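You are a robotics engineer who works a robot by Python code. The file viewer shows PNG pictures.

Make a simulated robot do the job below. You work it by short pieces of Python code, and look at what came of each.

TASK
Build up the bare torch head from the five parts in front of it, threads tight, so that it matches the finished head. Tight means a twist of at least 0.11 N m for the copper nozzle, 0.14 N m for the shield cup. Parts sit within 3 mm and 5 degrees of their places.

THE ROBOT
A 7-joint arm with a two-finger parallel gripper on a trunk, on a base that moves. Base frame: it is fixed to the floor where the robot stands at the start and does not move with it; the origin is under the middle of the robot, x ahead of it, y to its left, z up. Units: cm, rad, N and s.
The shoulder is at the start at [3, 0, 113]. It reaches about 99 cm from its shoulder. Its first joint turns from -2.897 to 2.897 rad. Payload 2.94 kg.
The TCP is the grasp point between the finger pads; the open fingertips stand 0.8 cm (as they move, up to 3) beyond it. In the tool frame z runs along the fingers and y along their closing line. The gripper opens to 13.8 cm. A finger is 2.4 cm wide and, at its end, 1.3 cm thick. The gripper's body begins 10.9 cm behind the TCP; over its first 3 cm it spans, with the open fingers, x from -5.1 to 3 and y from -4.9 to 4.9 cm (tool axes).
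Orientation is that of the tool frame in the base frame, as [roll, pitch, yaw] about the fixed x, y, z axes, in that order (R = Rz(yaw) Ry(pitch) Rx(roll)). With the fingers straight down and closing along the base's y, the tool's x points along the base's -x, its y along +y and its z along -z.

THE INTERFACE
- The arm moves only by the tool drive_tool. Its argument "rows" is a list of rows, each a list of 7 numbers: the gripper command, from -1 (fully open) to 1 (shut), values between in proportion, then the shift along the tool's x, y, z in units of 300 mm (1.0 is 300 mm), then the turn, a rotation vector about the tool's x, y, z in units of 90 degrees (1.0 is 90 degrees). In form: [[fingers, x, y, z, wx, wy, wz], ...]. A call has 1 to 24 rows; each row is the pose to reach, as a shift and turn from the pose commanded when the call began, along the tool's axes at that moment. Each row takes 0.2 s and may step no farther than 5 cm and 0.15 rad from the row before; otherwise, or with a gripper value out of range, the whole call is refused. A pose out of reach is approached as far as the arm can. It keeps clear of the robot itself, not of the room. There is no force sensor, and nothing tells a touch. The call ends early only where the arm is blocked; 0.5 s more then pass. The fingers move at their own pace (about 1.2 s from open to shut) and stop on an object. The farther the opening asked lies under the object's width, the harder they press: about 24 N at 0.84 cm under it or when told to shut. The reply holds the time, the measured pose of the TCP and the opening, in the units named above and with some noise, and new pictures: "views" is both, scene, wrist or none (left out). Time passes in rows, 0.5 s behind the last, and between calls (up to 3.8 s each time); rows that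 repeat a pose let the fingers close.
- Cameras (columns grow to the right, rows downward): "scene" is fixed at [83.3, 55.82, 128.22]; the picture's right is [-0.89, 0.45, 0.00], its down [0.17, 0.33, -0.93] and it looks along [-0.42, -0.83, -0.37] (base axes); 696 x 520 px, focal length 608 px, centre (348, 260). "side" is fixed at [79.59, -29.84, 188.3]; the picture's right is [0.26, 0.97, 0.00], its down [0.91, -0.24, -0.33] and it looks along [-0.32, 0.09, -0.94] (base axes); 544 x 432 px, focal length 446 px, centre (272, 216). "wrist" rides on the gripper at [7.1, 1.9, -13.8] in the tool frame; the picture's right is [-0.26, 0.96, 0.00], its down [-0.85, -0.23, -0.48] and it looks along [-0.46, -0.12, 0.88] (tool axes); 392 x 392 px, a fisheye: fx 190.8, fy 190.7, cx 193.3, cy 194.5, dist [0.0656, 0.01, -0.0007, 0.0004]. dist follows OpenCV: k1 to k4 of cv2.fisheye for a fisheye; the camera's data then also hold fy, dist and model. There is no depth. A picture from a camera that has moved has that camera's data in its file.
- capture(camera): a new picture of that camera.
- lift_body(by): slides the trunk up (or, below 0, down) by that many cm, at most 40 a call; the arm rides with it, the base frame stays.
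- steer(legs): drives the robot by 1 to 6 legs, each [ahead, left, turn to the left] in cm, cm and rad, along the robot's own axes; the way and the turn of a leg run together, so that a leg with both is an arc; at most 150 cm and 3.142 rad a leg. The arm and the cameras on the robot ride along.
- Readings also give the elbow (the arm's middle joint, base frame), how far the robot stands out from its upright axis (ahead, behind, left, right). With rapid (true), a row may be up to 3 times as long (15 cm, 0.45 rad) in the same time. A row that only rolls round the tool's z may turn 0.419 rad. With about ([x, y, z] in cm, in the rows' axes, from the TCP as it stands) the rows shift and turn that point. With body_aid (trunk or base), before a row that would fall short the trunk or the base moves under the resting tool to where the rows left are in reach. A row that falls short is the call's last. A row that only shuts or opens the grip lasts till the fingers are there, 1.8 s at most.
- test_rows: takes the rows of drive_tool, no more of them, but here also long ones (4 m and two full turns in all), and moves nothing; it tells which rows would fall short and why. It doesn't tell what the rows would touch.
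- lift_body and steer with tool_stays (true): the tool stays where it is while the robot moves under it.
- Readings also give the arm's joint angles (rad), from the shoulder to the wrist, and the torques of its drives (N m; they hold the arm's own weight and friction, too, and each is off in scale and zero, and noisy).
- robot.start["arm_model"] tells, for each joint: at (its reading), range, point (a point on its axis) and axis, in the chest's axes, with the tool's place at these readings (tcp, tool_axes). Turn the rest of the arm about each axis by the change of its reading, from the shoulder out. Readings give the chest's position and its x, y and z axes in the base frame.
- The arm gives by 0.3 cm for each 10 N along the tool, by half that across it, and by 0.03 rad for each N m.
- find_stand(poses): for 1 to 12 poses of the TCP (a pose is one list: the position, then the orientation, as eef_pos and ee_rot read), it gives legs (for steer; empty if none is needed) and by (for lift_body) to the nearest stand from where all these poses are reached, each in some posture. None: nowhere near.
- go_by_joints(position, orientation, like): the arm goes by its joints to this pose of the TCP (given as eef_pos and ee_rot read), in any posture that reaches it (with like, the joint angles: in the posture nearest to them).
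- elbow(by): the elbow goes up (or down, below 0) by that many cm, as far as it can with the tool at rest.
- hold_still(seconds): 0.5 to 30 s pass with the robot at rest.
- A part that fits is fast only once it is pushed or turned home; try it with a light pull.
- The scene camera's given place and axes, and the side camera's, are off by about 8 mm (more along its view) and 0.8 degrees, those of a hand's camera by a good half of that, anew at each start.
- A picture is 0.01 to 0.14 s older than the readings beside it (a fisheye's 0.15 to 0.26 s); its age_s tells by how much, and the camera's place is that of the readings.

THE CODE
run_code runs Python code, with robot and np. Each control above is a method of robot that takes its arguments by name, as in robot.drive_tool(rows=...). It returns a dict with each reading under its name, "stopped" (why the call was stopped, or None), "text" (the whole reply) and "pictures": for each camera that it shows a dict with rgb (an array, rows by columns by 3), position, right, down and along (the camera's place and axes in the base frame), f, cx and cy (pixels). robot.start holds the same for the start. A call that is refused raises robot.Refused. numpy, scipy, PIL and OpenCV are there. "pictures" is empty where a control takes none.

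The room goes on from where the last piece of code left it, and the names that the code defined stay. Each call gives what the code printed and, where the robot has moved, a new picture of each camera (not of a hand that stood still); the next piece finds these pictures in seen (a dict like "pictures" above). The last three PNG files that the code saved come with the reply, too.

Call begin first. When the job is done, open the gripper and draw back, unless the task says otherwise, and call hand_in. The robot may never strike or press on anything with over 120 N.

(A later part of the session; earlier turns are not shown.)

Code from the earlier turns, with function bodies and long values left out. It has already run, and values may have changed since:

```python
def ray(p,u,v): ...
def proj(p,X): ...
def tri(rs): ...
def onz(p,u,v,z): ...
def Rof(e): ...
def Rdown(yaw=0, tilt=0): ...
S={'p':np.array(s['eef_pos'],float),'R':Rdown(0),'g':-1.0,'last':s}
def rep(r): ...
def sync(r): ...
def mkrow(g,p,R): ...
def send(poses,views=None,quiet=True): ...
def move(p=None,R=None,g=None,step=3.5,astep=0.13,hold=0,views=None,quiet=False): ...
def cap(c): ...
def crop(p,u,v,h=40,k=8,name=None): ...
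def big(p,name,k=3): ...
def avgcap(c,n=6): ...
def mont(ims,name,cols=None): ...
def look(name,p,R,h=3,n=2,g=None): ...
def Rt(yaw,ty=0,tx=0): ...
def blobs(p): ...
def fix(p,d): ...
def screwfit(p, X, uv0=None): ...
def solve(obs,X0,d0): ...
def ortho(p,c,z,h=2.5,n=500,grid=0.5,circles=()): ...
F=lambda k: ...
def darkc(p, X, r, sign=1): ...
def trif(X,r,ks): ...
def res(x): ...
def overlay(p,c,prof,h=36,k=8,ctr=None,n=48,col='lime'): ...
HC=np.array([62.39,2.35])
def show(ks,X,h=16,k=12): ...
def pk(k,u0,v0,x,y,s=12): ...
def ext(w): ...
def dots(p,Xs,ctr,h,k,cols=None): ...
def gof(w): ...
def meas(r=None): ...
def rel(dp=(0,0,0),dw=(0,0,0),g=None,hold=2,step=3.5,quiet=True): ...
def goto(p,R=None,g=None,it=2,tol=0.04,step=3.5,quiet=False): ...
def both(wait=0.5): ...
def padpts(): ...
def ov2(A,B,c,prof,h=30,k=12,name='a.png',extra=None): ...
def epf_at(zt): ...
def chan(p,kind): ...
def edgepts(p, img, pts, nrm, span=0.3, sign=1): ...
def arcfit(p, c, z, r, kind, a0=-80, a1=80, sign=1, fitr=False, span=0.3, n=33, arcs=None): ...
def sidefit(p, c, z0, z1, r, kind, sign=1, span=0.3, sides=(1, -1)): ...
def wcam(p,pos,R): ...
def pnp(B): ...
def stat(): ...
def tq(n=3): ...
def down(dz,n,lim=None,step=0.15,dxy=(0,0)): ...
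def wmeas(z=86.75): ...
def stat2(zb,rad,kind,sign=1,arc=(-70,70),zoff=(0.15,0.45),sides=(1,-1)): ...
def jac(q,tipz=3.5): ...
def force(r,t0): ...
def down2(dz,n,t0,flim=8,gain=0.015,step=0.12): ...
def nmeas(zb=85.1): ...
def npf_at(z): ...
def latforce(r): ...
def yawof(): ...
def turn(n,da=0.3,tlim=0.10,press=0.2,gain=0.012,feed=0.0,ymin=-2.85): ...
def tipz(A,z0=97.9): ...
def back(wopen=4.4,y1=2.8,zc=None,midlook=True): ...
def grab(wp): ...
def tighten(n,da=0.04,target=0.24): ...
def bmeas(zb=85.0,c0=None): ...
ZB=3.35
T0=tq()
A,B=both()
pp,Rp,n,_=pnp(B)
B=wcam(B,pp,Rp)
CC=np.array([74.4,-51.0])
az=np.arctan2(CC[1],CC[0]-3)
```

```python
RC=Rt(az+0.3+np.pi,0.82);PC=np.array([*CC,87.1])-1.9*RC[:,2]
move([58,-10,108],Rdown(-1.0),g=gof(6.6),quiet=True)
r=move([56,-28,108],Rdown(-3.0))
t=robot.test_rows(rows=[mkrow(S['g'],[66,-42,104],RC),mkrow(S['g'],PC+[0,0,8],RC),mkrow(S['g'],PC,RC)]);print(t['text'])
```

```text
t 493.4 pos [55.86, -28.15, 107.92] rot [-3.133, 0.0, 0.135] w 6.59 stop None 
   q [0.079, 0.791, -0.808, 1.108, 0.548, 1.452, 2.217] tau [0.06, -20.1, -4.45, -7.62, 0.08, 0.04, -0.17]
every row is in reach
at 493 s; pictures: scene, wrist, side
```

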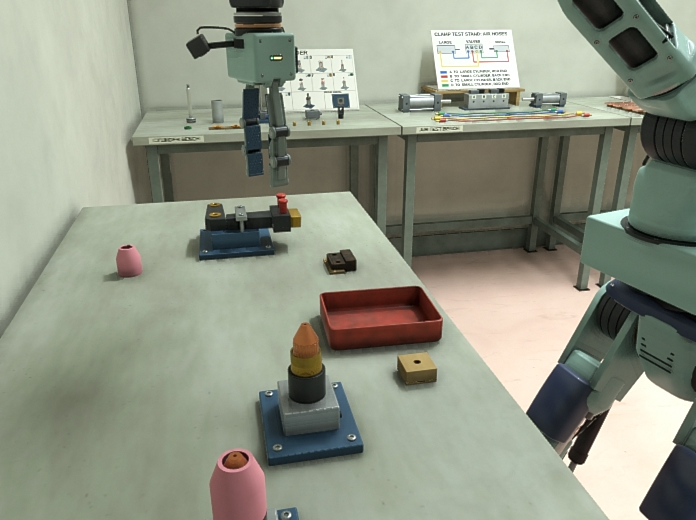

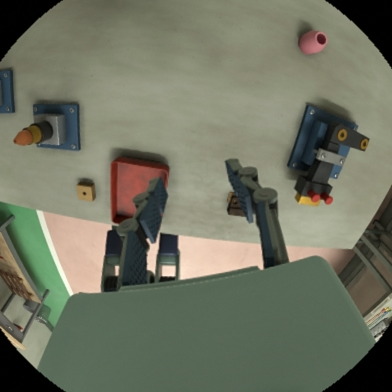

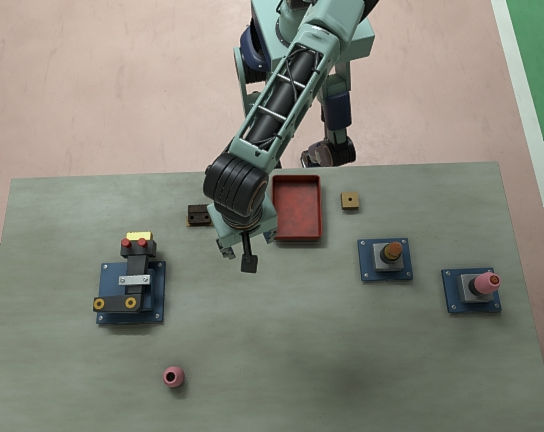

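```python
A,B=both();B=wcam(B,S['p'],S['R'])
print(tri([ray(B,342,134),ray(A,215,214.5)]),tri([ray(B,362,143.5),ray(A,214,204.5)]))
for zt in(-10.9,-14,-18): print('box under edge',(PC+RC@[-5.1,0,zt]).round(1))
move([66,-42,104],RC,quiet=True)
r=move(PC+[0,0,8],hold=2)
A,B=both();B=wcam(B,S['p'],S['R'])
cpf=[(85.0,2.03),(88.3,2.0),(90.0,1.3),(90.0,0.97)]
c,rr,e=arcfit(B,CC,90.0,0.97,'lum',-180,180,sign=-1,fitr=True,n=60,span=0.6);print(c,rr)
ov2(A,B,c,cpf,h=40,k=11)
```

```text
(array([ 56.70439236, -56.51970228,  92.09002572]), [np.float64(0.3994081116785193), np.float64(0.39940811167853424)]) (array([ 55.10846752, -62.12764967,  92.43335531]), [np.float64(0.7167338473220646), np.float64(0.7167338473220772)])
box under edge [ 62.2 -47.   92.1]
box under edge [ 60.1 -46.2  94.2]
box under edge [ 57.3 -45.3  96.9]
t 497.3 pos [72.62, -50.56, 96.3] rot [-3.138, -0.819, -0.321] w 6.59 stop None 
   q [0.506, 1.175, -0.538, 0.853, 1.297, 0.649, 2.039] tau [-0.23, -26.46, -2.97, -8.16, 0.85, -0.69, -0.19]
[ 74.92004889 -50.91418651] 0.9667300513424419
at 498 s; pictures: scene, wrist, side, a.png
```

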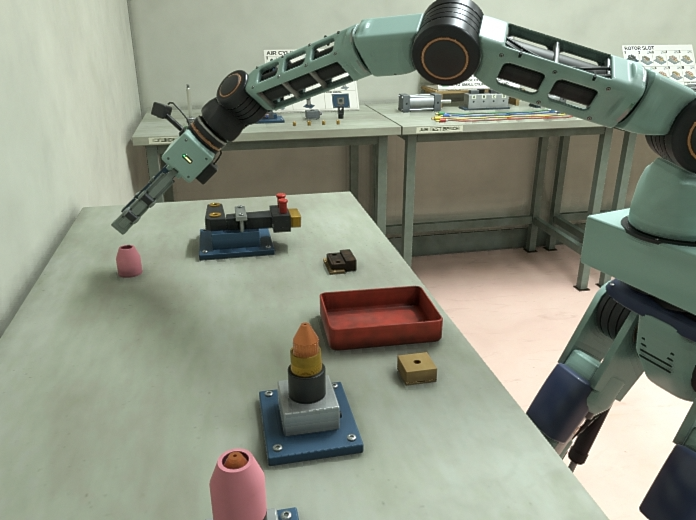

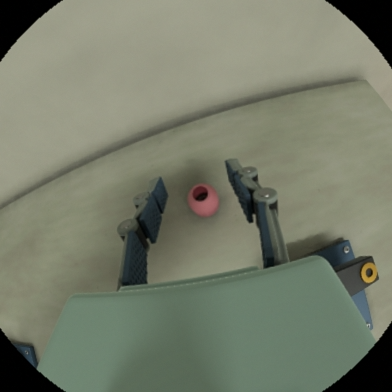

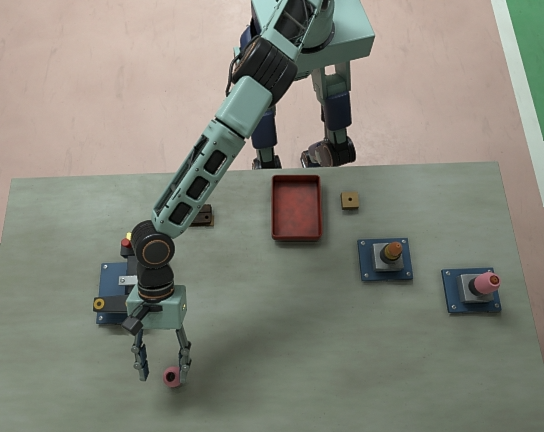

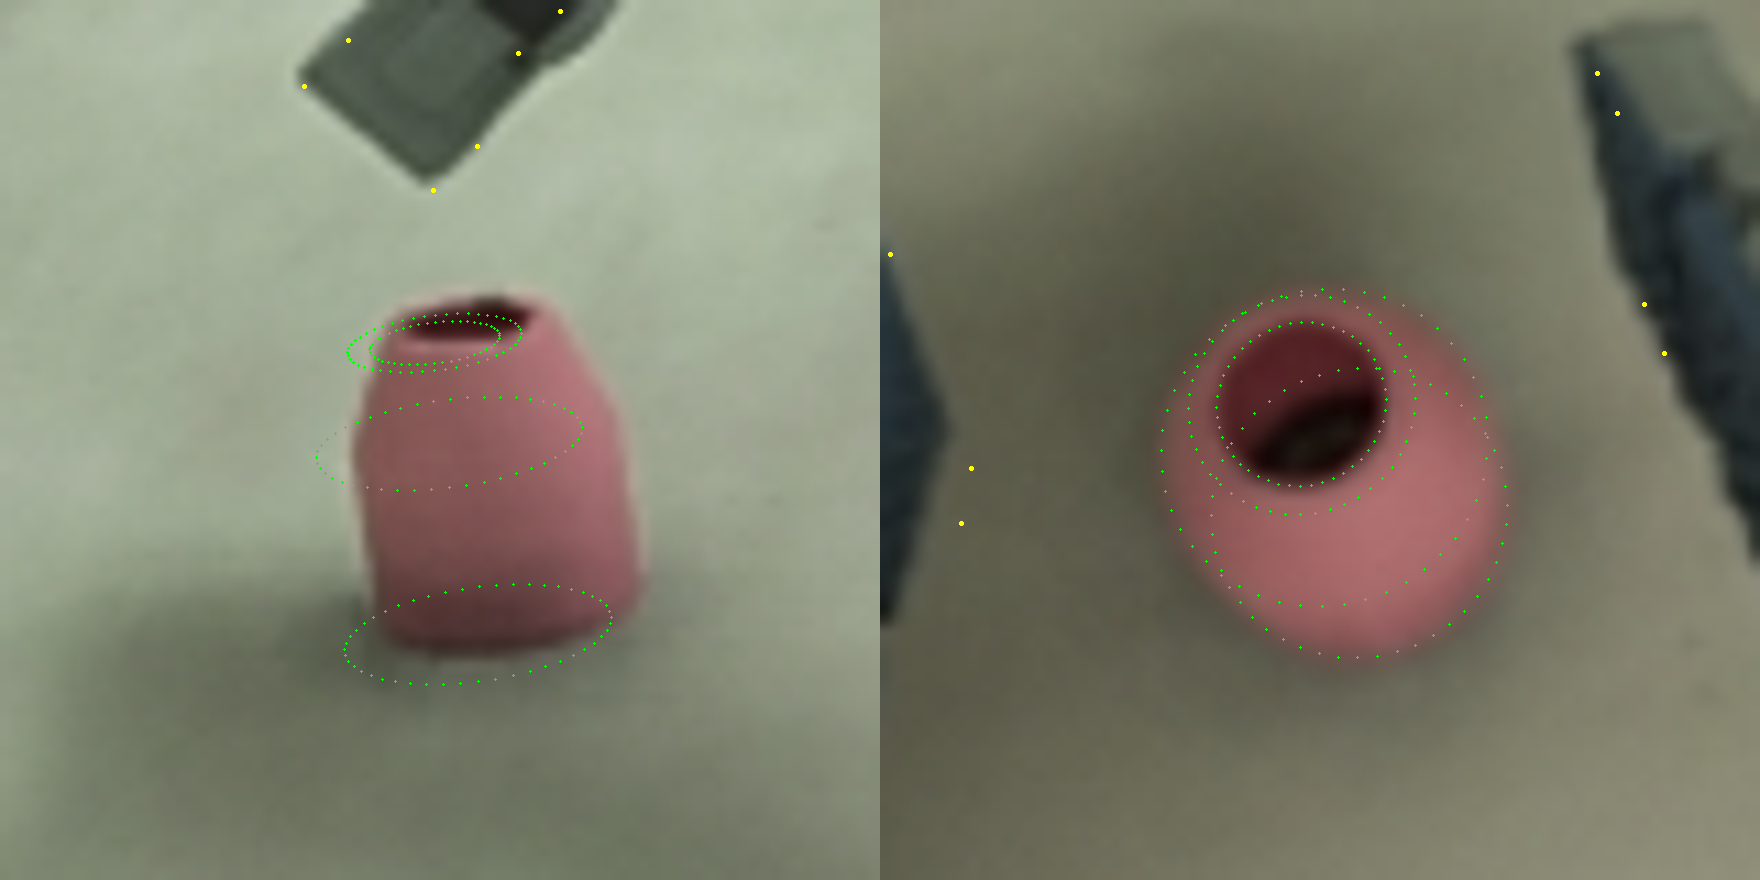

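```python
def cmeas(zb=85.0,c0=None):
    A,B=both();B=wcam(B,S['p'],S['R'])
    g=(S['p']+1.9*S['R'][:,2])[:2] if c0 is None else c0
    c,rr,e=arcfit(B,g,zb+5.0,0.97,'lum',-180,180,sign=-1,fitr=True,n=60,span=0.5)
    print('cmd',S['p'].round(2),'read',meas()[0],'cup-grasp',(c-g).round(2),round(rr,2));return A,B,c
PC=np.array([74.75,-50.95,87.2])-1.9*RC[:,2]
move(PC+[0,0,3],step=0.7,hold=2,quiet=True);A,B,c=cmeas()
PC=np.array([*c,87.2])-1.9*RC[:,2]
move(PC,step=0.5,hold=2,quiet=True);A,B,c=cmeas()
ov2(A,B,c,cpf,h=50,k=9)
```

```text
cmd [ 73.43 -50.51  91.5 ] read [ 73.31 -50.55  91.49] cup-grasp [0.06 0.12] 0.97
cmd [ 73.49 -50.4   88.5 ] read [ 73.28 -50.59  88.51] cup-grasp [0.03 0.03] 0.97
at 503 s; pictures: scene, wrist, side, a.png
```

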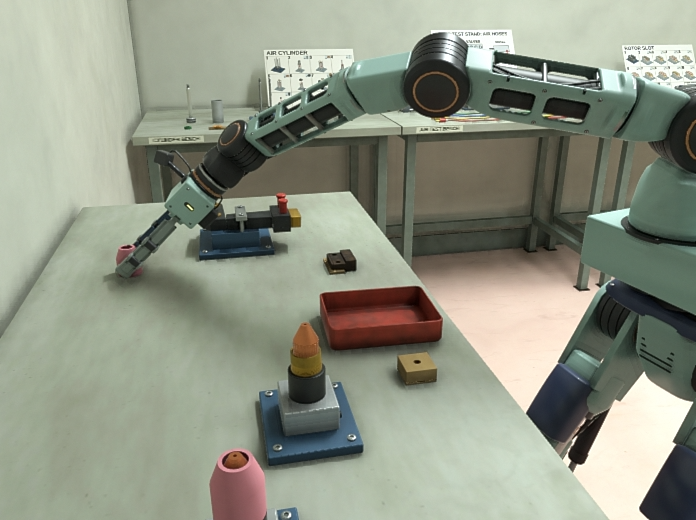

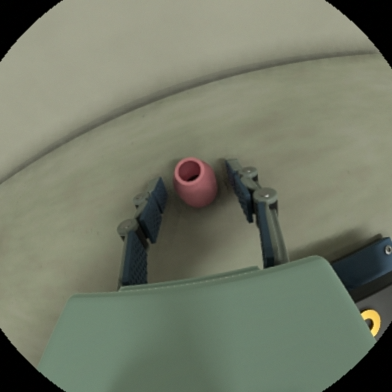

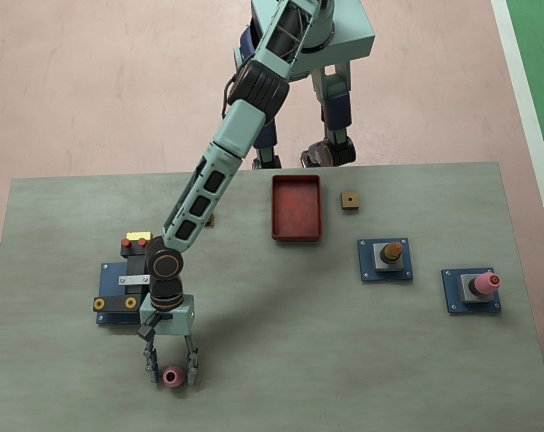

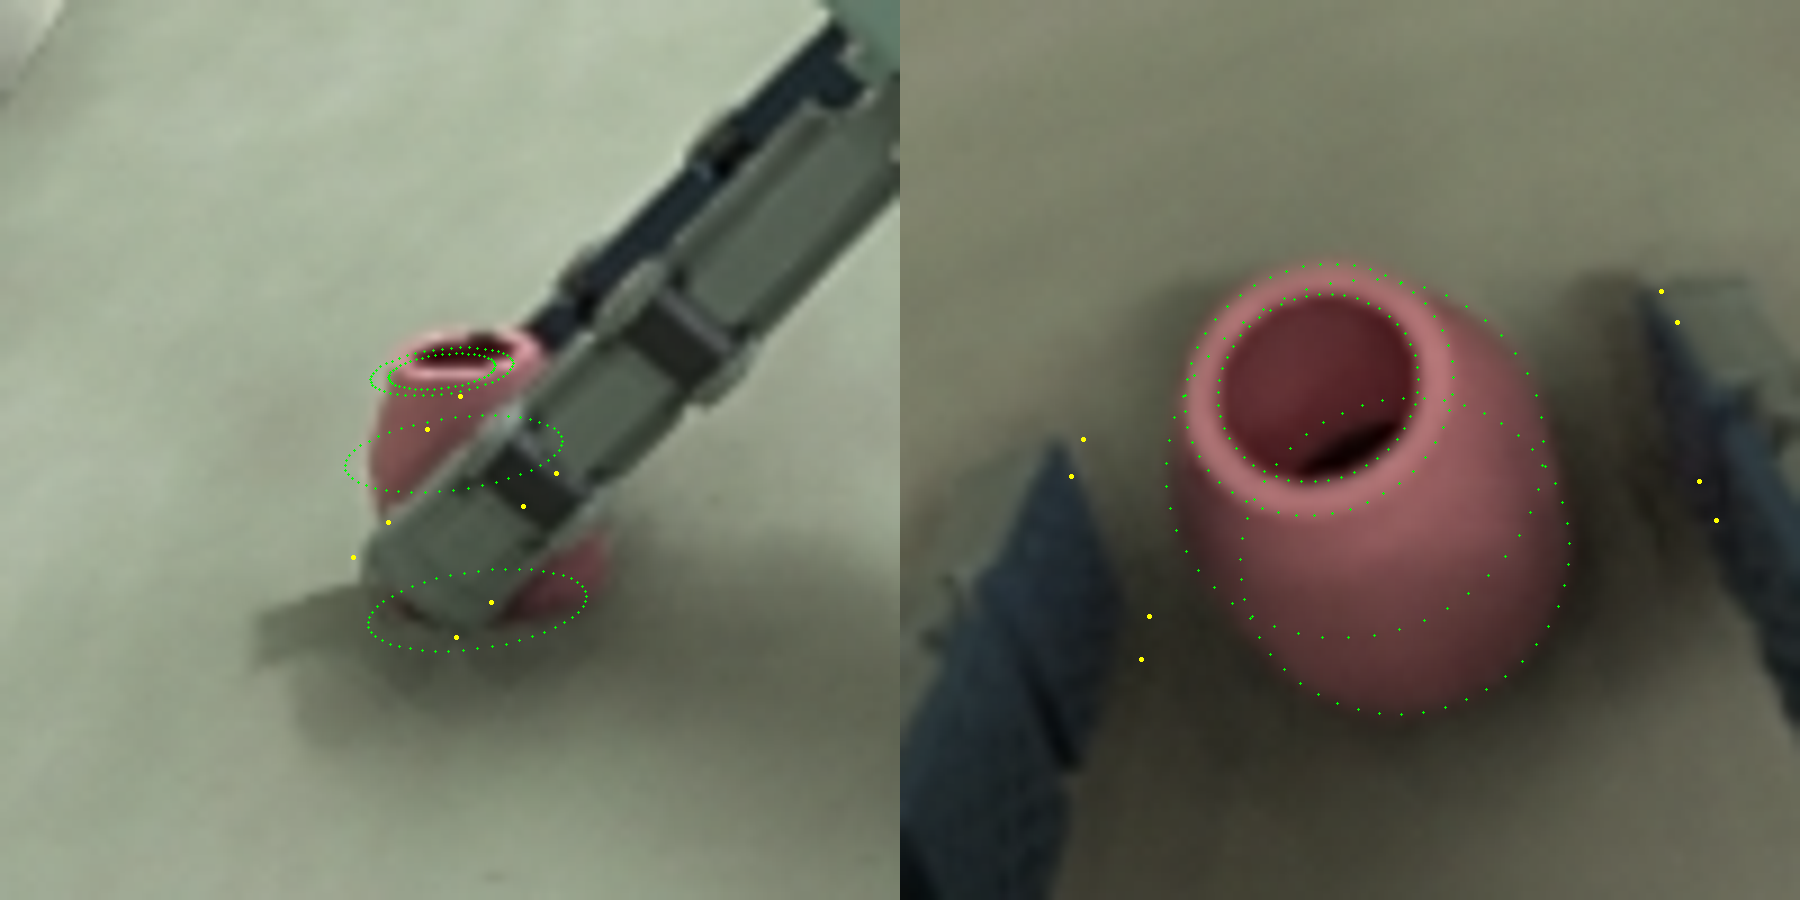

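```python
move(g=gof(4.6),hold=3,quiet=True);move(g=gof(3.9),hold=3);move(g=gof(3.3),hold=3)
ZC0=S['p'][2]
rel([0,0,2],step=0.5,quiet=False);A,B,c=cmeas(87.0)
ov2(A,B,c,[(z+2,r) for z,r in cpf],h=50,k=9)
t=robot.test_rows(rows=[mkrow(S['g'],[71,-48,100],RC),mkrow(S['g'],[63,-24,100],RC),mkrow(S['g'],[63,-24,88.4],RC)]);print(t['text'])
```

```text
t 505.4 pos [73.28, -50.59, 88.52] rot [-3.141, -0.821, -0.321] w 4.04 stop None 
   q [0.541, 1.302, -0.456, 0.803, 1.351, 0.559, 1.943] tau [0.15, -26.27, -2.48, -8.44, 0.68, -0.5, -0.16]
t 506.6 pos [73.28, -50.59, 88.52] rot [-3.141, -0.821, -0.321] w 4.04 stop None 
   q [0.541, 1.302, -0.456, 0.803, 1.351, 0.559, 1.943] tau [0.07, -26.04, -2.55, -8.52, 0.68, -0.54, -0.16]
t 507.9 pos [73.23, -50.45, 90.53] rot [-3.141, -0.821, -0.321] w 4.04 stop None 
   q [0.518, 1.279, -0.513, 0.813, 1.375, 0.593, 1.962] tau [0.27, -26.57, -2.87, -8.56, 0.87, -0.61, -0.22]
cmd [ 73.49 -50.4   90.5 ] read [ 73.23 -50.45  90.5 ] cup-grasp [ 0.   -0.02] 0.98
every row is in reach
at 508 s; pictures: scene, wrist, side, a.png
```

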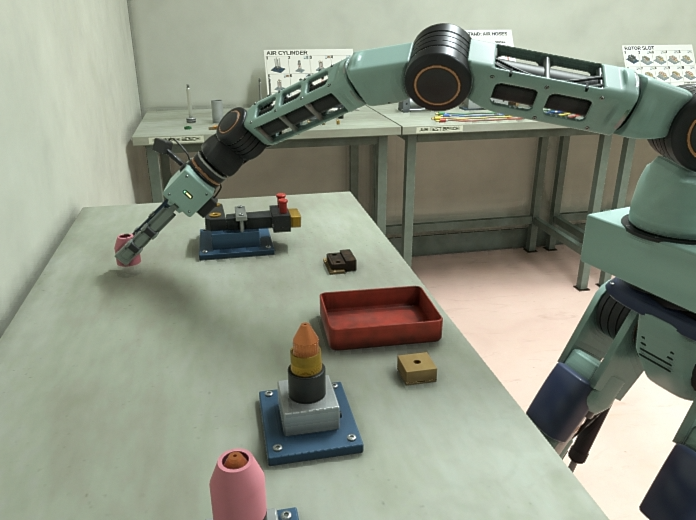

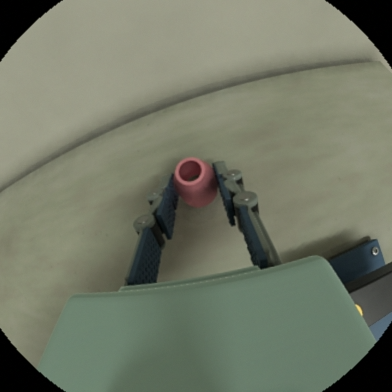

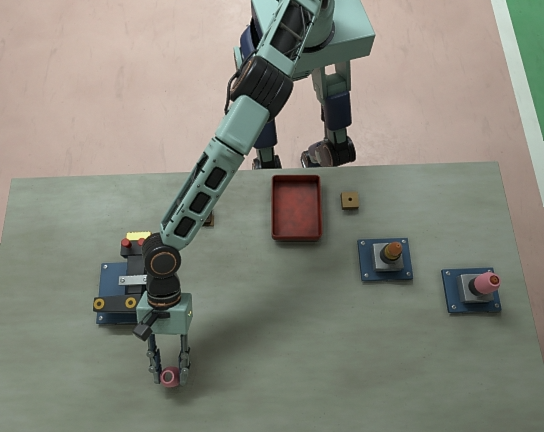

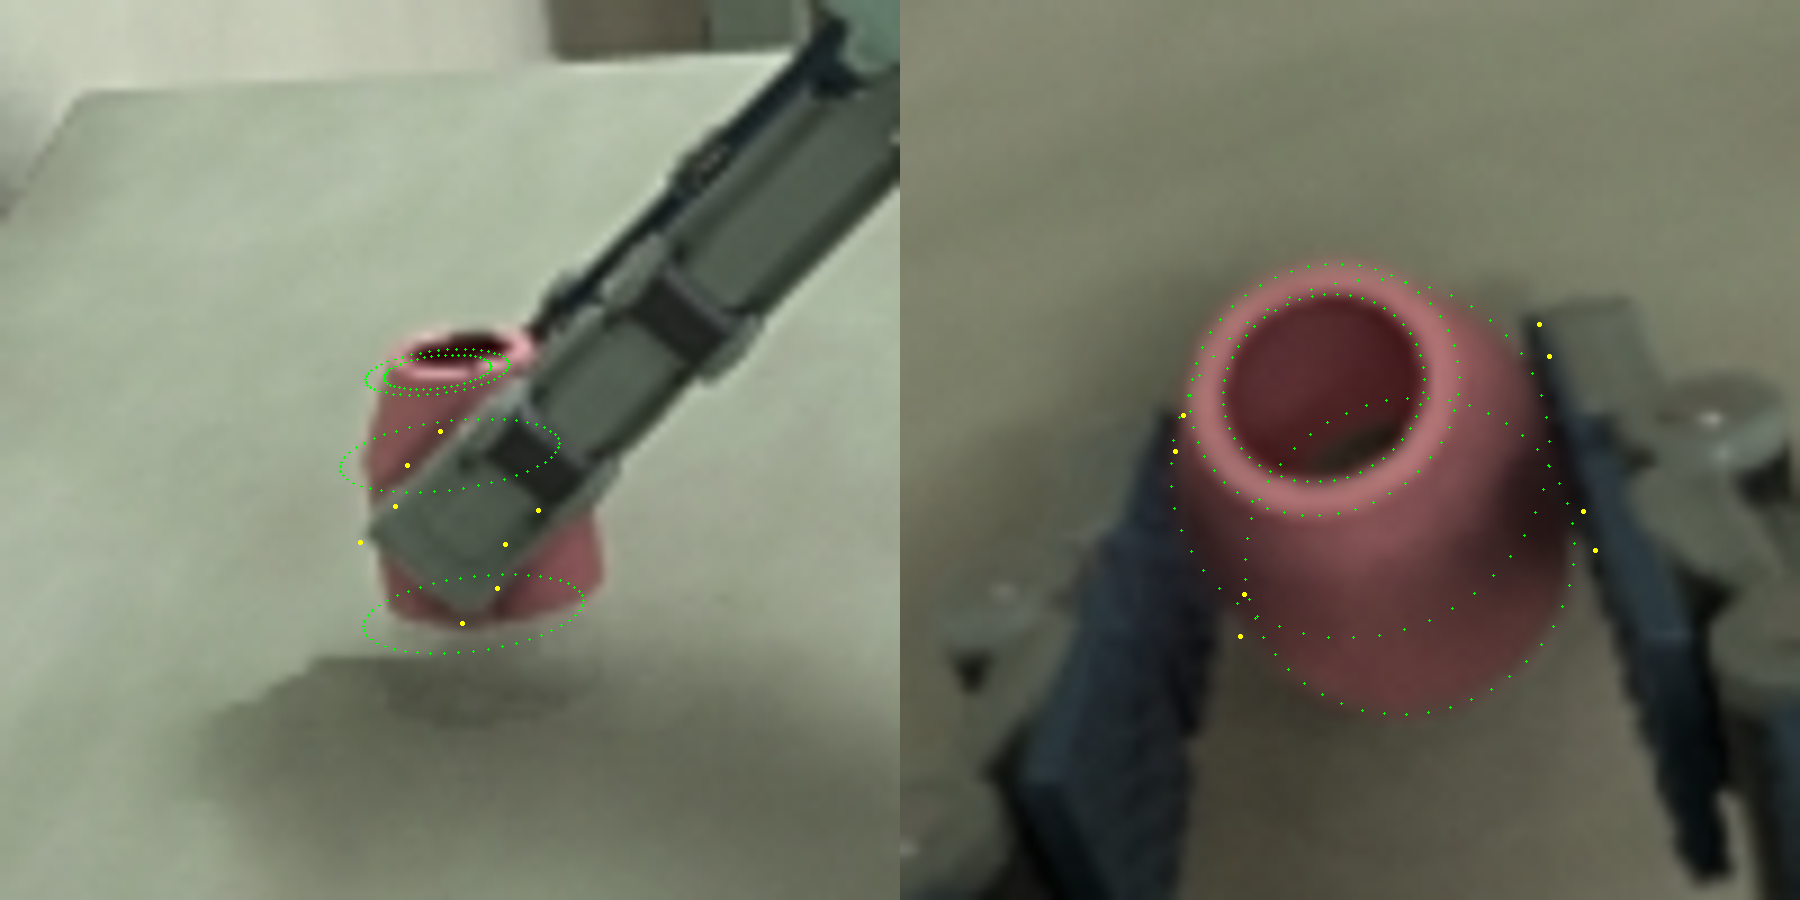

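```python
move([71,-48,100],step=2,quiet=True)
move([62,-25,100],step=2.5)
move([62,-25,91],step=1.5,hold=2,quiet=True)
r=move([62,-25,89.3],step=0.3,hold=2)
T1=tq();f=down2(0.15,9,T1,flim=2.5,gain=0)
A,B,c=cmeas()
ov2(A,B,c,cpf,h=50,k=9)
```

```text
t 512.5 pos [61.78, -25.11, 100.05] rot [3.139, -0.819, -0.323] w 4.04 stop None 
   q [0.065, 0.515, -0.457, 1.984, 2.107, 0.297, 1.077] tau [0.1, -17.26, -2.02, -7.98, 0.46, 0.64, -0.16]
t 515.9 pos [61.98, -24.98, 89.06] rot [3.141, -0.819, -0.323] w 4.04 stop None 
   q [-0.037, 0.815, -0.579, 1.986, 2.485, 0.543, 0.85] tau [-0.06, -18.62, -4.18, -5.7, 0.52, 0.89, -0.12]
cmd [ 62.   -25.    89.15] read [61.84, -25.1, 88.99] w 4.04 F [ 1.3 -0.2 -1.2]
cmd [ 62. -25.  89.] read [61.86, -24.96, 88.84] w 4.04 F [ 0.1  0.3 -0.1]
cmd [ 62.   -25.    88.85] read [61.86, -25.0, 88.82] w 4.04 F [ 0.4 -0.  -0.4]
cmd [ 62.  -25.   88.7] read [61.84, -24.91, 88.79] w 4.04 F [-0.3  0.1  0.4]
cmd [ 62.   -25.    88.55] read [61.71, -24.78, 88.59] w 4.04 F [ 0.9 -0.4 -1.2]
cmd [ 62.  -25.   88.4] read [61.96, -24.88, 88.48] w 4.04 F [-1.5  0.8 -1.9]
cmd [ 62.   -25.    88.25] read [61.95, -24.88, 88.47] w 4.04 F [-1.2 -0.7 -5.8]
cmd [ 62.   -25.    88.25] read [ 61.95 -24.88  88.47] cup-grasp [-0.11 -0.02] 0.96
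at 524 s; pictures: scene, wrist, side, a.png
```

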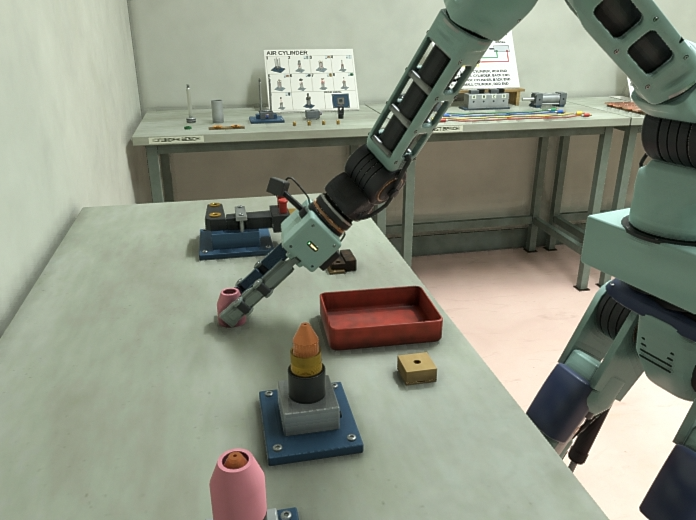

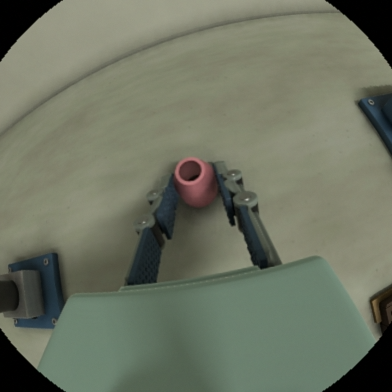

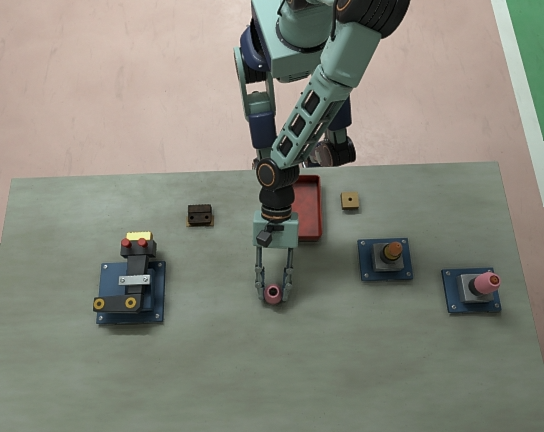

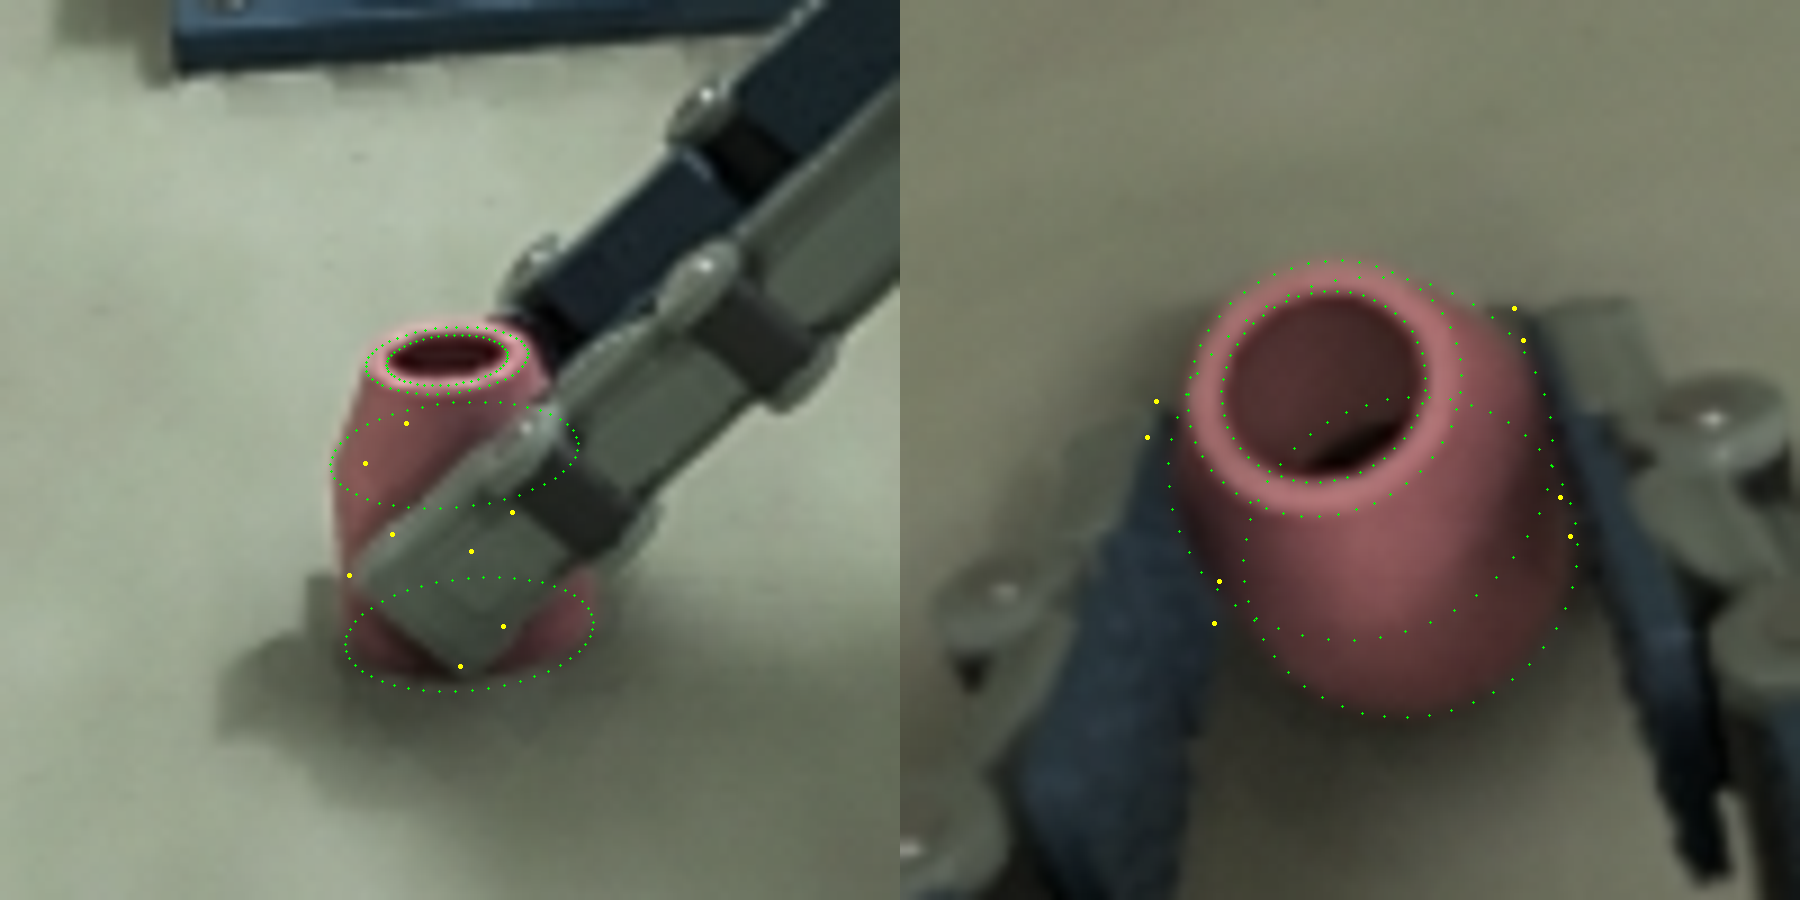

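```python
rel([0,0,0.25],step=0.15)
move(g=gof(6.6),hold=4,quiet=True)
rel([0,0,5],step=1.2);rel([0,0,10],step=2.5,quiet=False)
CC=np.array([63.2,-25.45])
move([60,-24,104],Rdown(-2.7),astep=0.08)
move([60,-24,104],Rdown(-1.0),quiet=True)
move([*CC,102],Rdown(0.8))
```

```text
t 529.6 pos [61.68, -24.83, 103.52] rot [3.14, -0.818, -0.318] w 6.57 stop None 
   q [0.168, 0.417, -0.323, 1.972, 1.854, 0.201, 1.278] tau [-0.16, -15.54, -1.7, -8.1, 0.37, 0.47, -0.23]
t 532.8 pos [59.83, -23.98, 104.1] rot [3.139, -0.004, 0.437] w 6.57 stop None 
   q [0.079, 0.822, -0.637, 1.093, 0.466, 1.358, 2.053] tau [-0.22, -21.42, -3.75, -7.45, 0.11, -0.12, -0.19]
t 539.3 pos [63.06, -25.48, 102.0] rot [-3.14, -0.001, -2.339] w 6.57 stop None 
   q [0.426, 0.897, 0.061, 0.876, -0.051, 1.37, -1.182] tau [0.32, -23.64, 0.15, -8.46, 0.03, -0.07, -0.12]
at 539 s; pictures: scene, wrist, side
```

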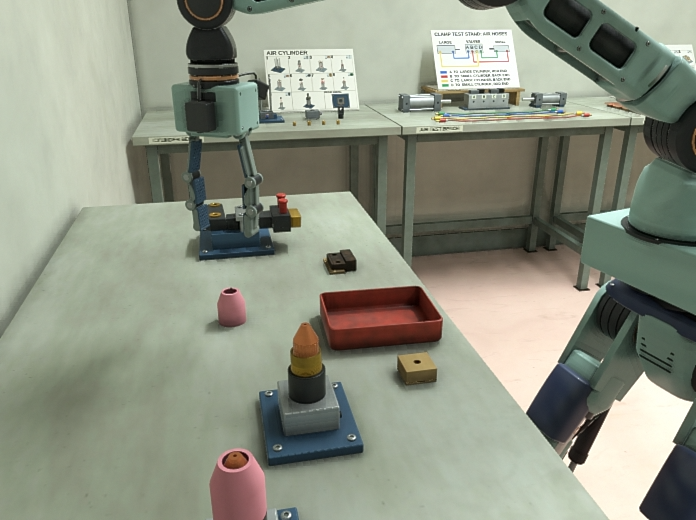

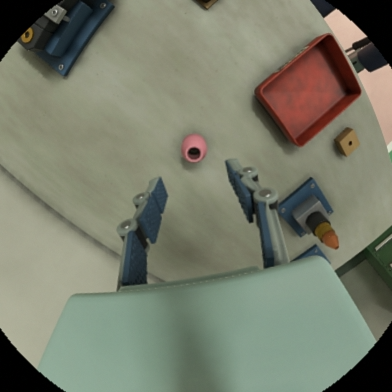

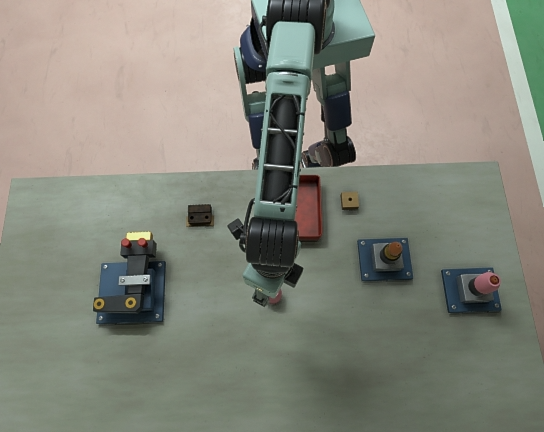

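```python
def cmeas2(zb=85.0):
    A,B=both();B=wcam(B,S['p'],S['R'])
    g=S['p'][:2]
    c,rr,e=arcfit(B,g,zb+5.0,0.97,'lum',-180,180,sign=-1,fitr=True,n=60,span=0.5)
    c2,_,e=arcfit(B,c,zb,2.02,'red',-70,70)
    print('cmd',S['p'].round(2),'read',meas()[0],'mouth-tool',(c-g).round(3),round(rr,2),'base-tool',(c2-g).round(3));return A,B,c
move([*CC,94],step=2,quiet=True)
move([*CC,91.8],step=0.6,hold=2,quiet=True);A,B,c=cmeas2()
move([*c,90.2],step=0.4,hold=2,quiet=True);A,B,c=cmeas2()
move([*(S['p'][:2]+0.7*(c-S['p'][:2])),88.95],step=0.3,hold=2,quiet=True);A,B,c=cmeas2()
ov2(A,B,S['p'][:2],cpf,h=50,k=9)
```

```text
cmd [ 63.2  -25.45  91.8 ] read [ 63.2  -25.39  91.87] mouth-tool [ 0.065 -0.054] 0.97 base-tool [0.092 0.017]
cmd [ 63.26 -25.5   90.2 ] read [ 63.14 -25.38  90.22] mouth-tool [-0.009 -0.06 ] 0.97 base-tool [0.031 0.019]
cmd [ 63.26 -25.55  88.95] read [ 63.22 -25.49  88.87] mouth-tool [0.14  0.019] 0.98 base-tool [0.174 0.081]
at 546 s; pictures: scene, wrist, side, a.png
```

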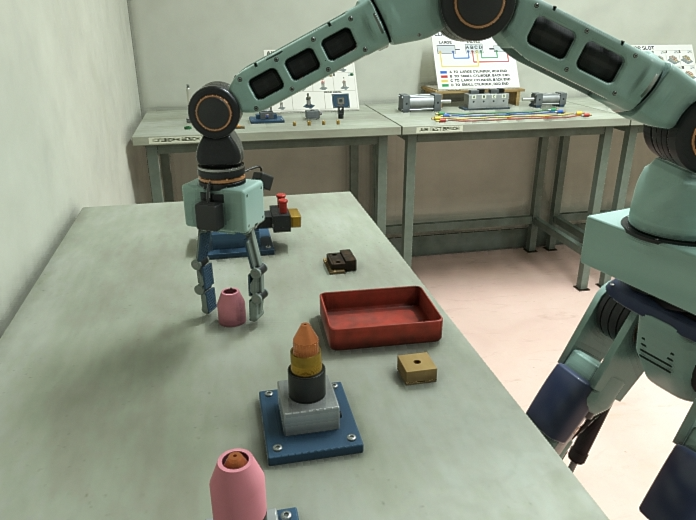

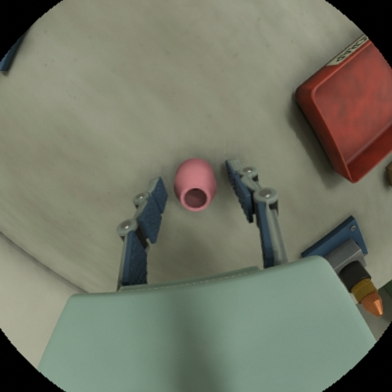

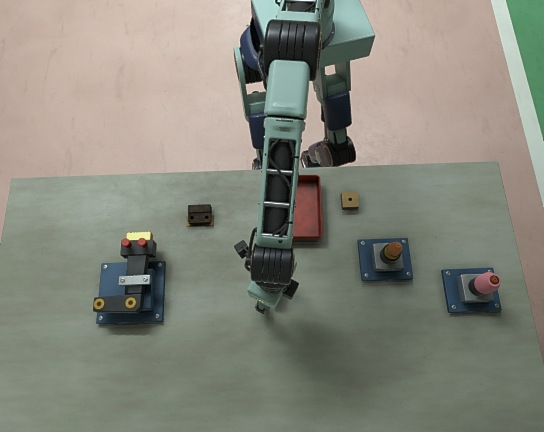

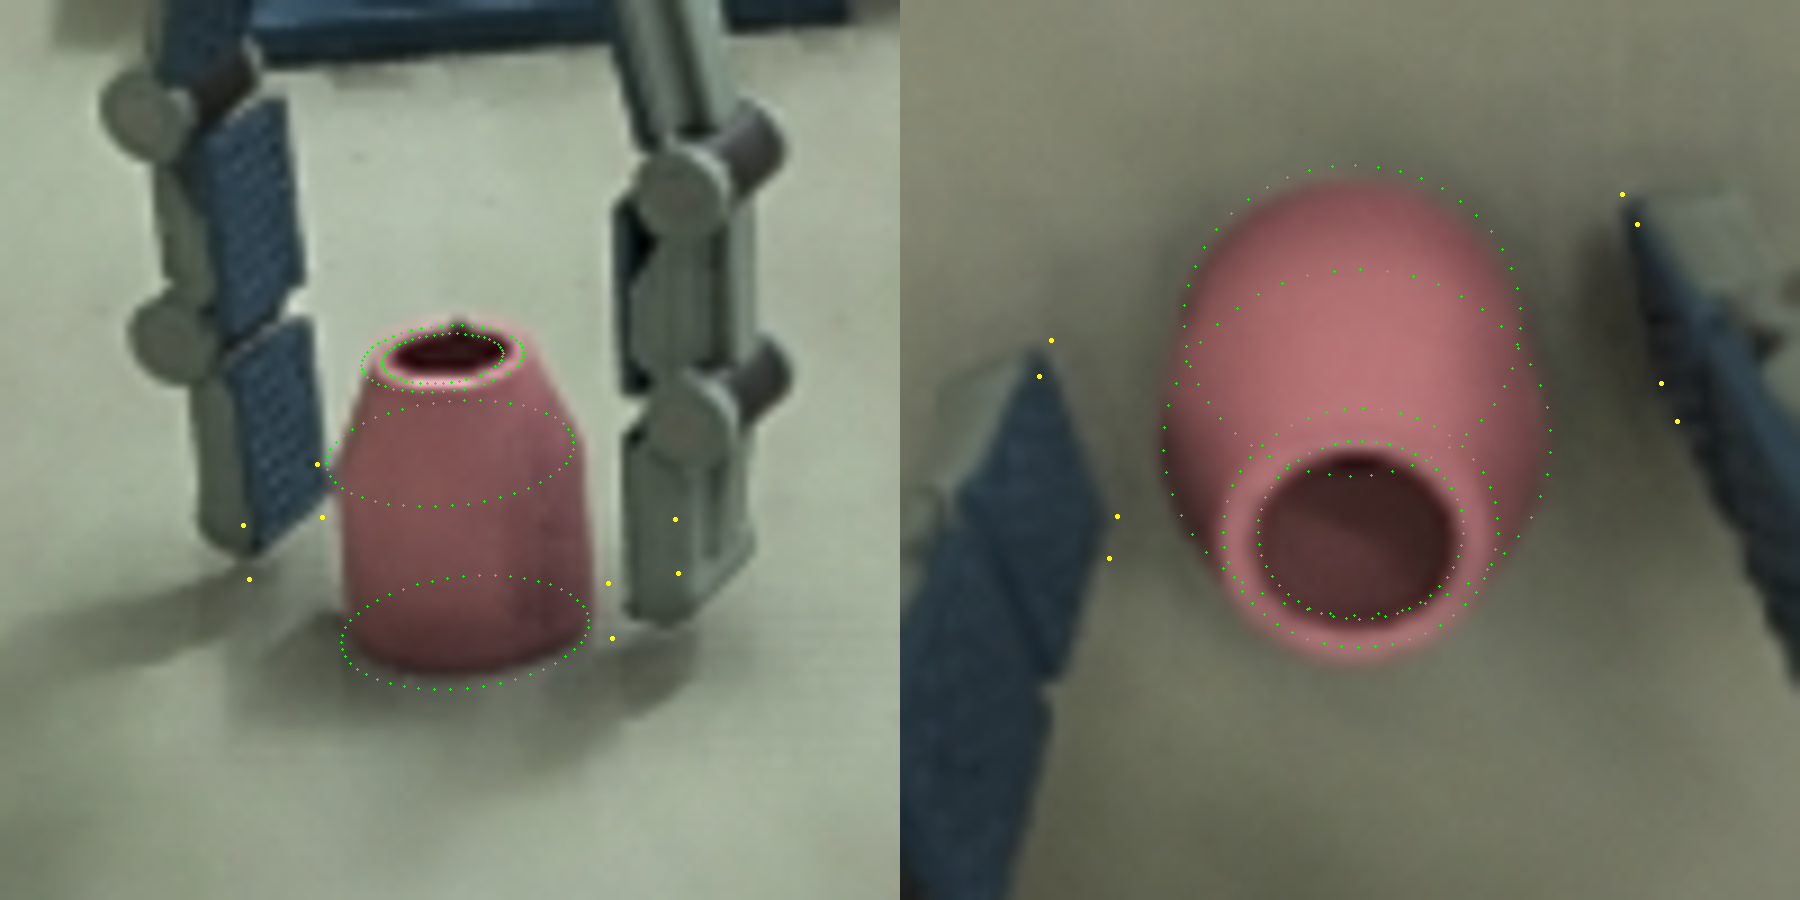

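```python
rel([0.1,0.05,0]);A,B,c=cmeas2()
d=c-S['p'][:2]
if np.linalg.norm(d)>0.07: rel([*(0.7*d),0]);A,B,c=cmeas2()
move(g=gof(4.6),hold=3,quiet=True);move(g=gof(3.9),hold=3,quiet=True);move(g=gof(3.1),hold=3)
A,B,c=cmeas2();ZC=S['p'][2]-85.0;print(ZC)
rel([0,0,3],step=0.6);move([*S['p'][:2],107],quiet=True)
move([62.42,2.40,107],quiet=True)
r=move([62.42,2.40,102.3],step=0.6,hold=2)
A,B,pp=stat2(ZC,2.02,'red',1,arc=(-45,45),sides=(-1,))
def cpf_at(z): return [(zz-85+z-ZC,r) for zz,r in cpf]
ov2(A,B,pp[:2],cpf_at(pp[2]),extra=(HC,[(92.35,1.65),(94.6,1.61),(97.7,0.42)]),h=55,k=8)
```

```text
cmd [ 63.36 -25.5   88.95] read [ 63.1  -25.38  88.93] mouth-tool [ 0.003 -0.09 ] 0.98 base-tool [ 0.038 -0.021]
cmd [ 63.36 -25.56  88.95] read [ 63.2  -25.49  89.04] mouth-tool [-0.073 -0.048] 0.97 base-tool [-0.017  0.031]
t 552.7 pos [63.2, -25.48, 89.04] rot [-3.139, -0.003, -2.343] w 4.0 stop None 
   q [0.428, 1.023, 0.058, 1.012, -0.058, 1.107, -1.169] tau [-0.03, -23.85, 0.33, -8.13, -0.02, 0.0, -0.15]
cmd [ 63.36 -25.56  88.95] read [ 63.2  -25.48  89.04] mouth-tool [-0.064 -0.058] 0.97 base-tool [-0.018  0.021]
3.950000000000003
t 560.5 pos [62.27, 2.43, 102.29] rot [-3.141, 0.003, -2.344] w 4.0 stop None 
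   q [0.026, 0.684, 0.112, 1.255, -0.073, 1.203, -0.712] tau [-0.04, -20.48, 0.68, -8.48, 0.0, -0.05, -0.17]
cmd [ 62.42   2.4  102.3 ] read [ 62.26   2.43 102.28] pnp [ 62.4    2.39 102.28] 3 [ 0.001  0.    -0.   ] 
  wrist: tool-head [-0.045  0.041] lat(scene dir) 0.057 | scene part 0.078 2.02
at 561 s; pictures: scene, wrist, side, a.png
```

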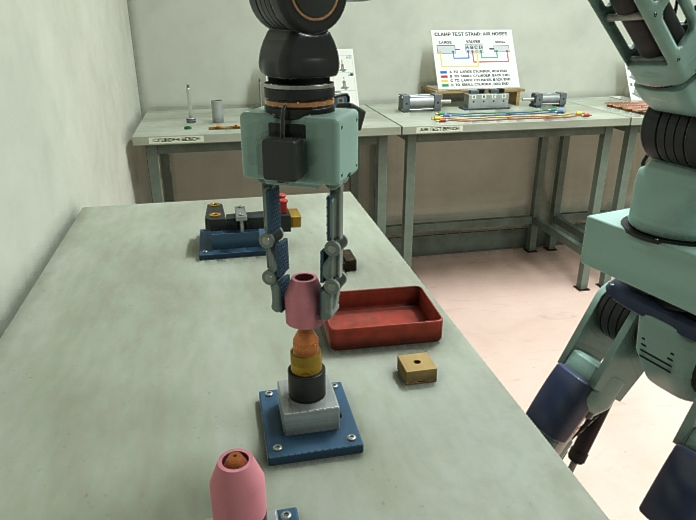

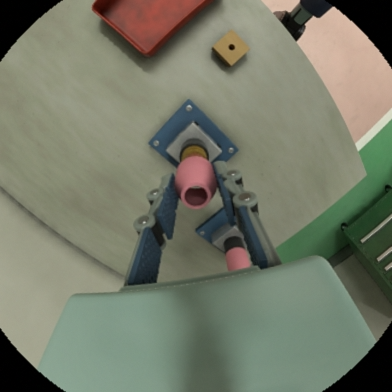

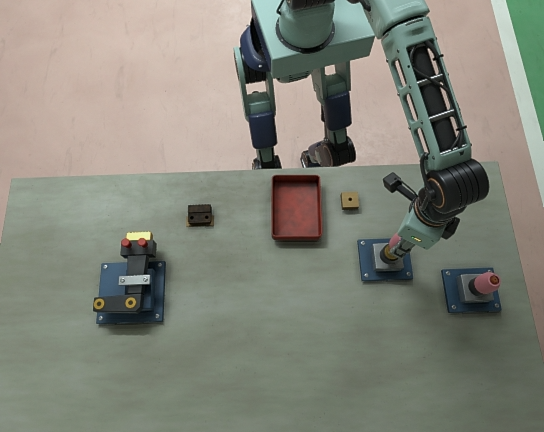

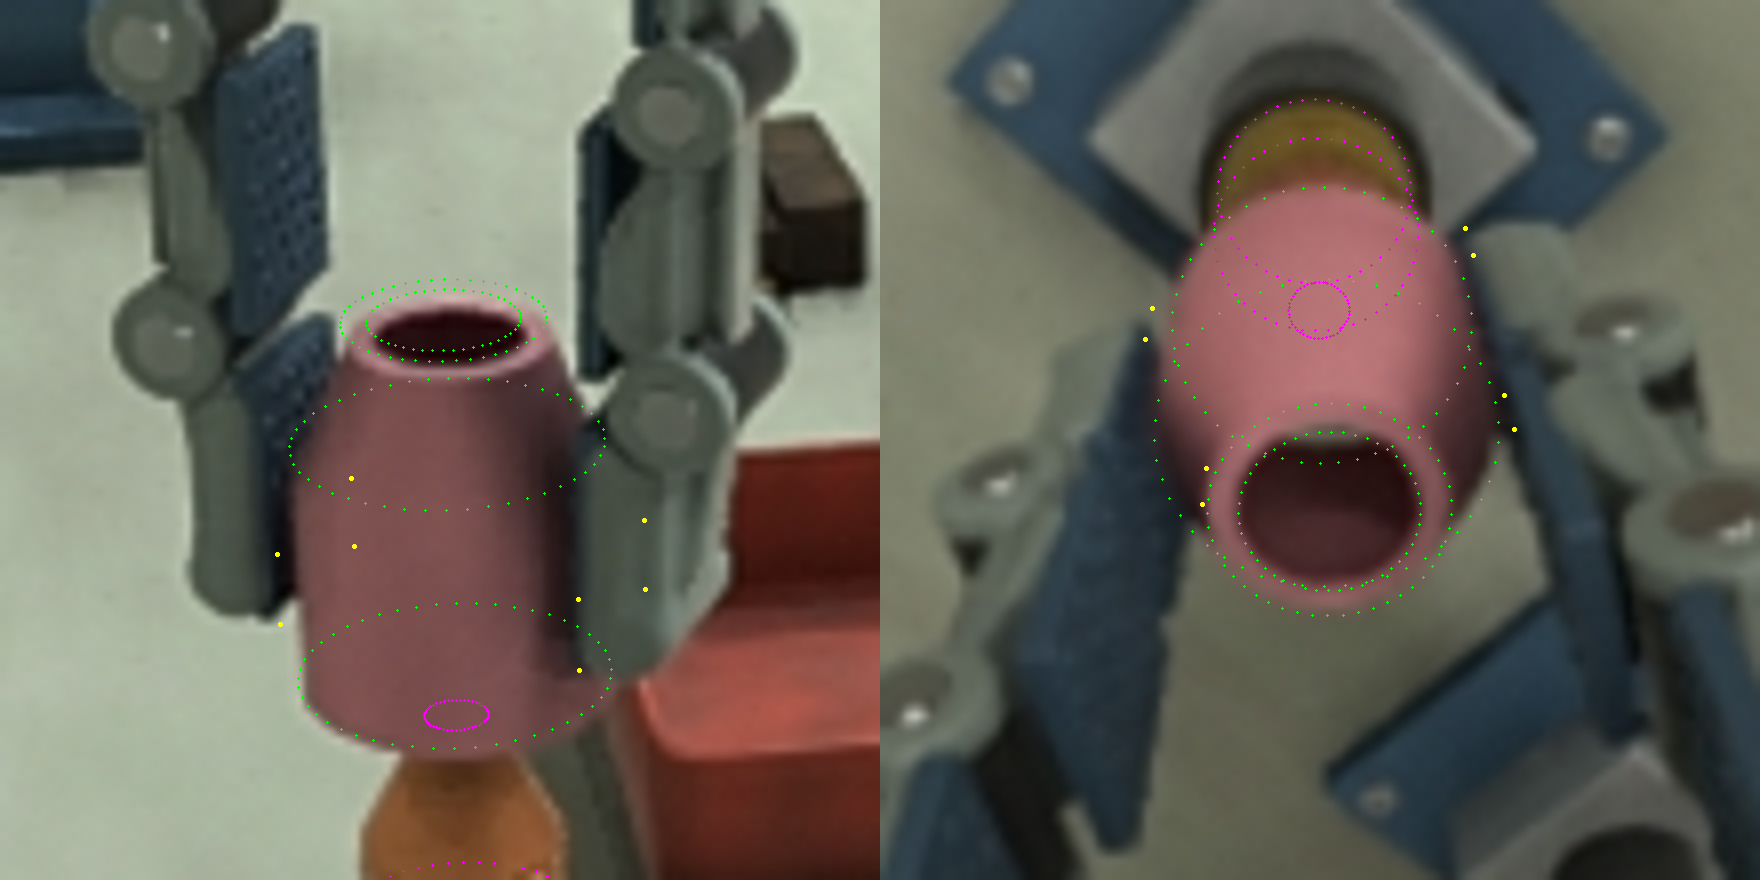

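```python
ZC=4.03;cpf=[(85.0,2.02),(88.2,2.0),(89.87,1.3),(89.87,0.97)]
rel([0.02,-0.02,-3.1],step=0.35)
A,B=both();pp,Rp,n,_=pnp(B);print(pp,n,sidefit(A,HC,pp[2]-ZC+0.15,pp[2]-ZC+0.5,2.02,'red',1,sides=(-1,)))
T0=tq();print(T0.round(2))
d=np.array([62.43,2.33])-pp[:2];print(d)
rel([*np.clip(0.7*d,-0.1,0.1),-0.2])
f=down2(0.2,16,T0,flim=4)
A,B=both();pp,Rp,n,_=pnp(B);print(pp,n);B=wcam(B,pp,Rp)
ov2(A,B,pp[:2],cpf_at(pp[2]),extra=(HC,[(92.35,1.65),(92.35,2.0),(97.7,0.42)]),h=55,k=8)
```

```text
[62.48756892  2.28591861 99.0459074 ] 3 (np.float64(-0.046560596219669716), 2.02, array([-0.93177071,  0.36304731]))
[ 9.000e-02 -2.115e+01  6.600e-01 -8.290e+00  2.000e-02 -1.000e-02
 -1.700e-01]
[-0.05756892  0.04408139]
cmd [62.4   2.41 98.8 ] read [62.3, 2.42, 98.66] w 4.0 F [-0.3 -0.   1. ]
cmd [62.4   2.41 98.6 ] read [62.3, 2.4, 98.53] w 4.0 F [-0.  -0.   0.3]
cmd [62.4   2.41 98.4 ] read [62.34, 2.36, 98.29] w 4.0 F [-0.1  0.   0.2]
cmd [62.4   2.41 98.2 ] read [62.28, 2.39, 98.15] w 4.0 F [-0. -0.  0.]
cmd [62.4   2.41 98.  ] read [62.39, 2.45, 97.93] w 4.0 F [-0.1 -0.1  0.2]
cmd [62.4   2.41 97.8 ] read [62.25, 2.33, 97.82] w 4.0 F [ 0.1  0.  -0.1]
cmd [62.4   2.41 97.6 ] read [62.48, 2.2, 97.66] w 4.0 F [ 0.2 -0.2 -0.4]
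cmd [62.4   2.41 97.4 ] read [62.4, 2.3, 97.41] w 4.0 F [0.  0.1 0.2]
cmd [62.4   2.41 97.2 ] read [62.25, 2.3, 97.15] w 4.0 F [0.  0.1 0. ]
cmd [62.4   2.41 97.  ] read [62.32, 2.36, 96.95] w 4.0 F [-0.2  0.1 -0.2]
cmd [62.4   2.41 96.8 ] read [62.34, 2.41, 96.94] w 4.0 F [-0.8  2.4 -0.4]
cmd [62.4   2.37 96.6 ] read [62.34, 2.41, 96.94] w 4.0 F [-0.3  2.5 -6. ]
[62.4340174   2.3171638  96.94844575] 3
at 577 s; pictures: scene, wrist, side, a.png
```

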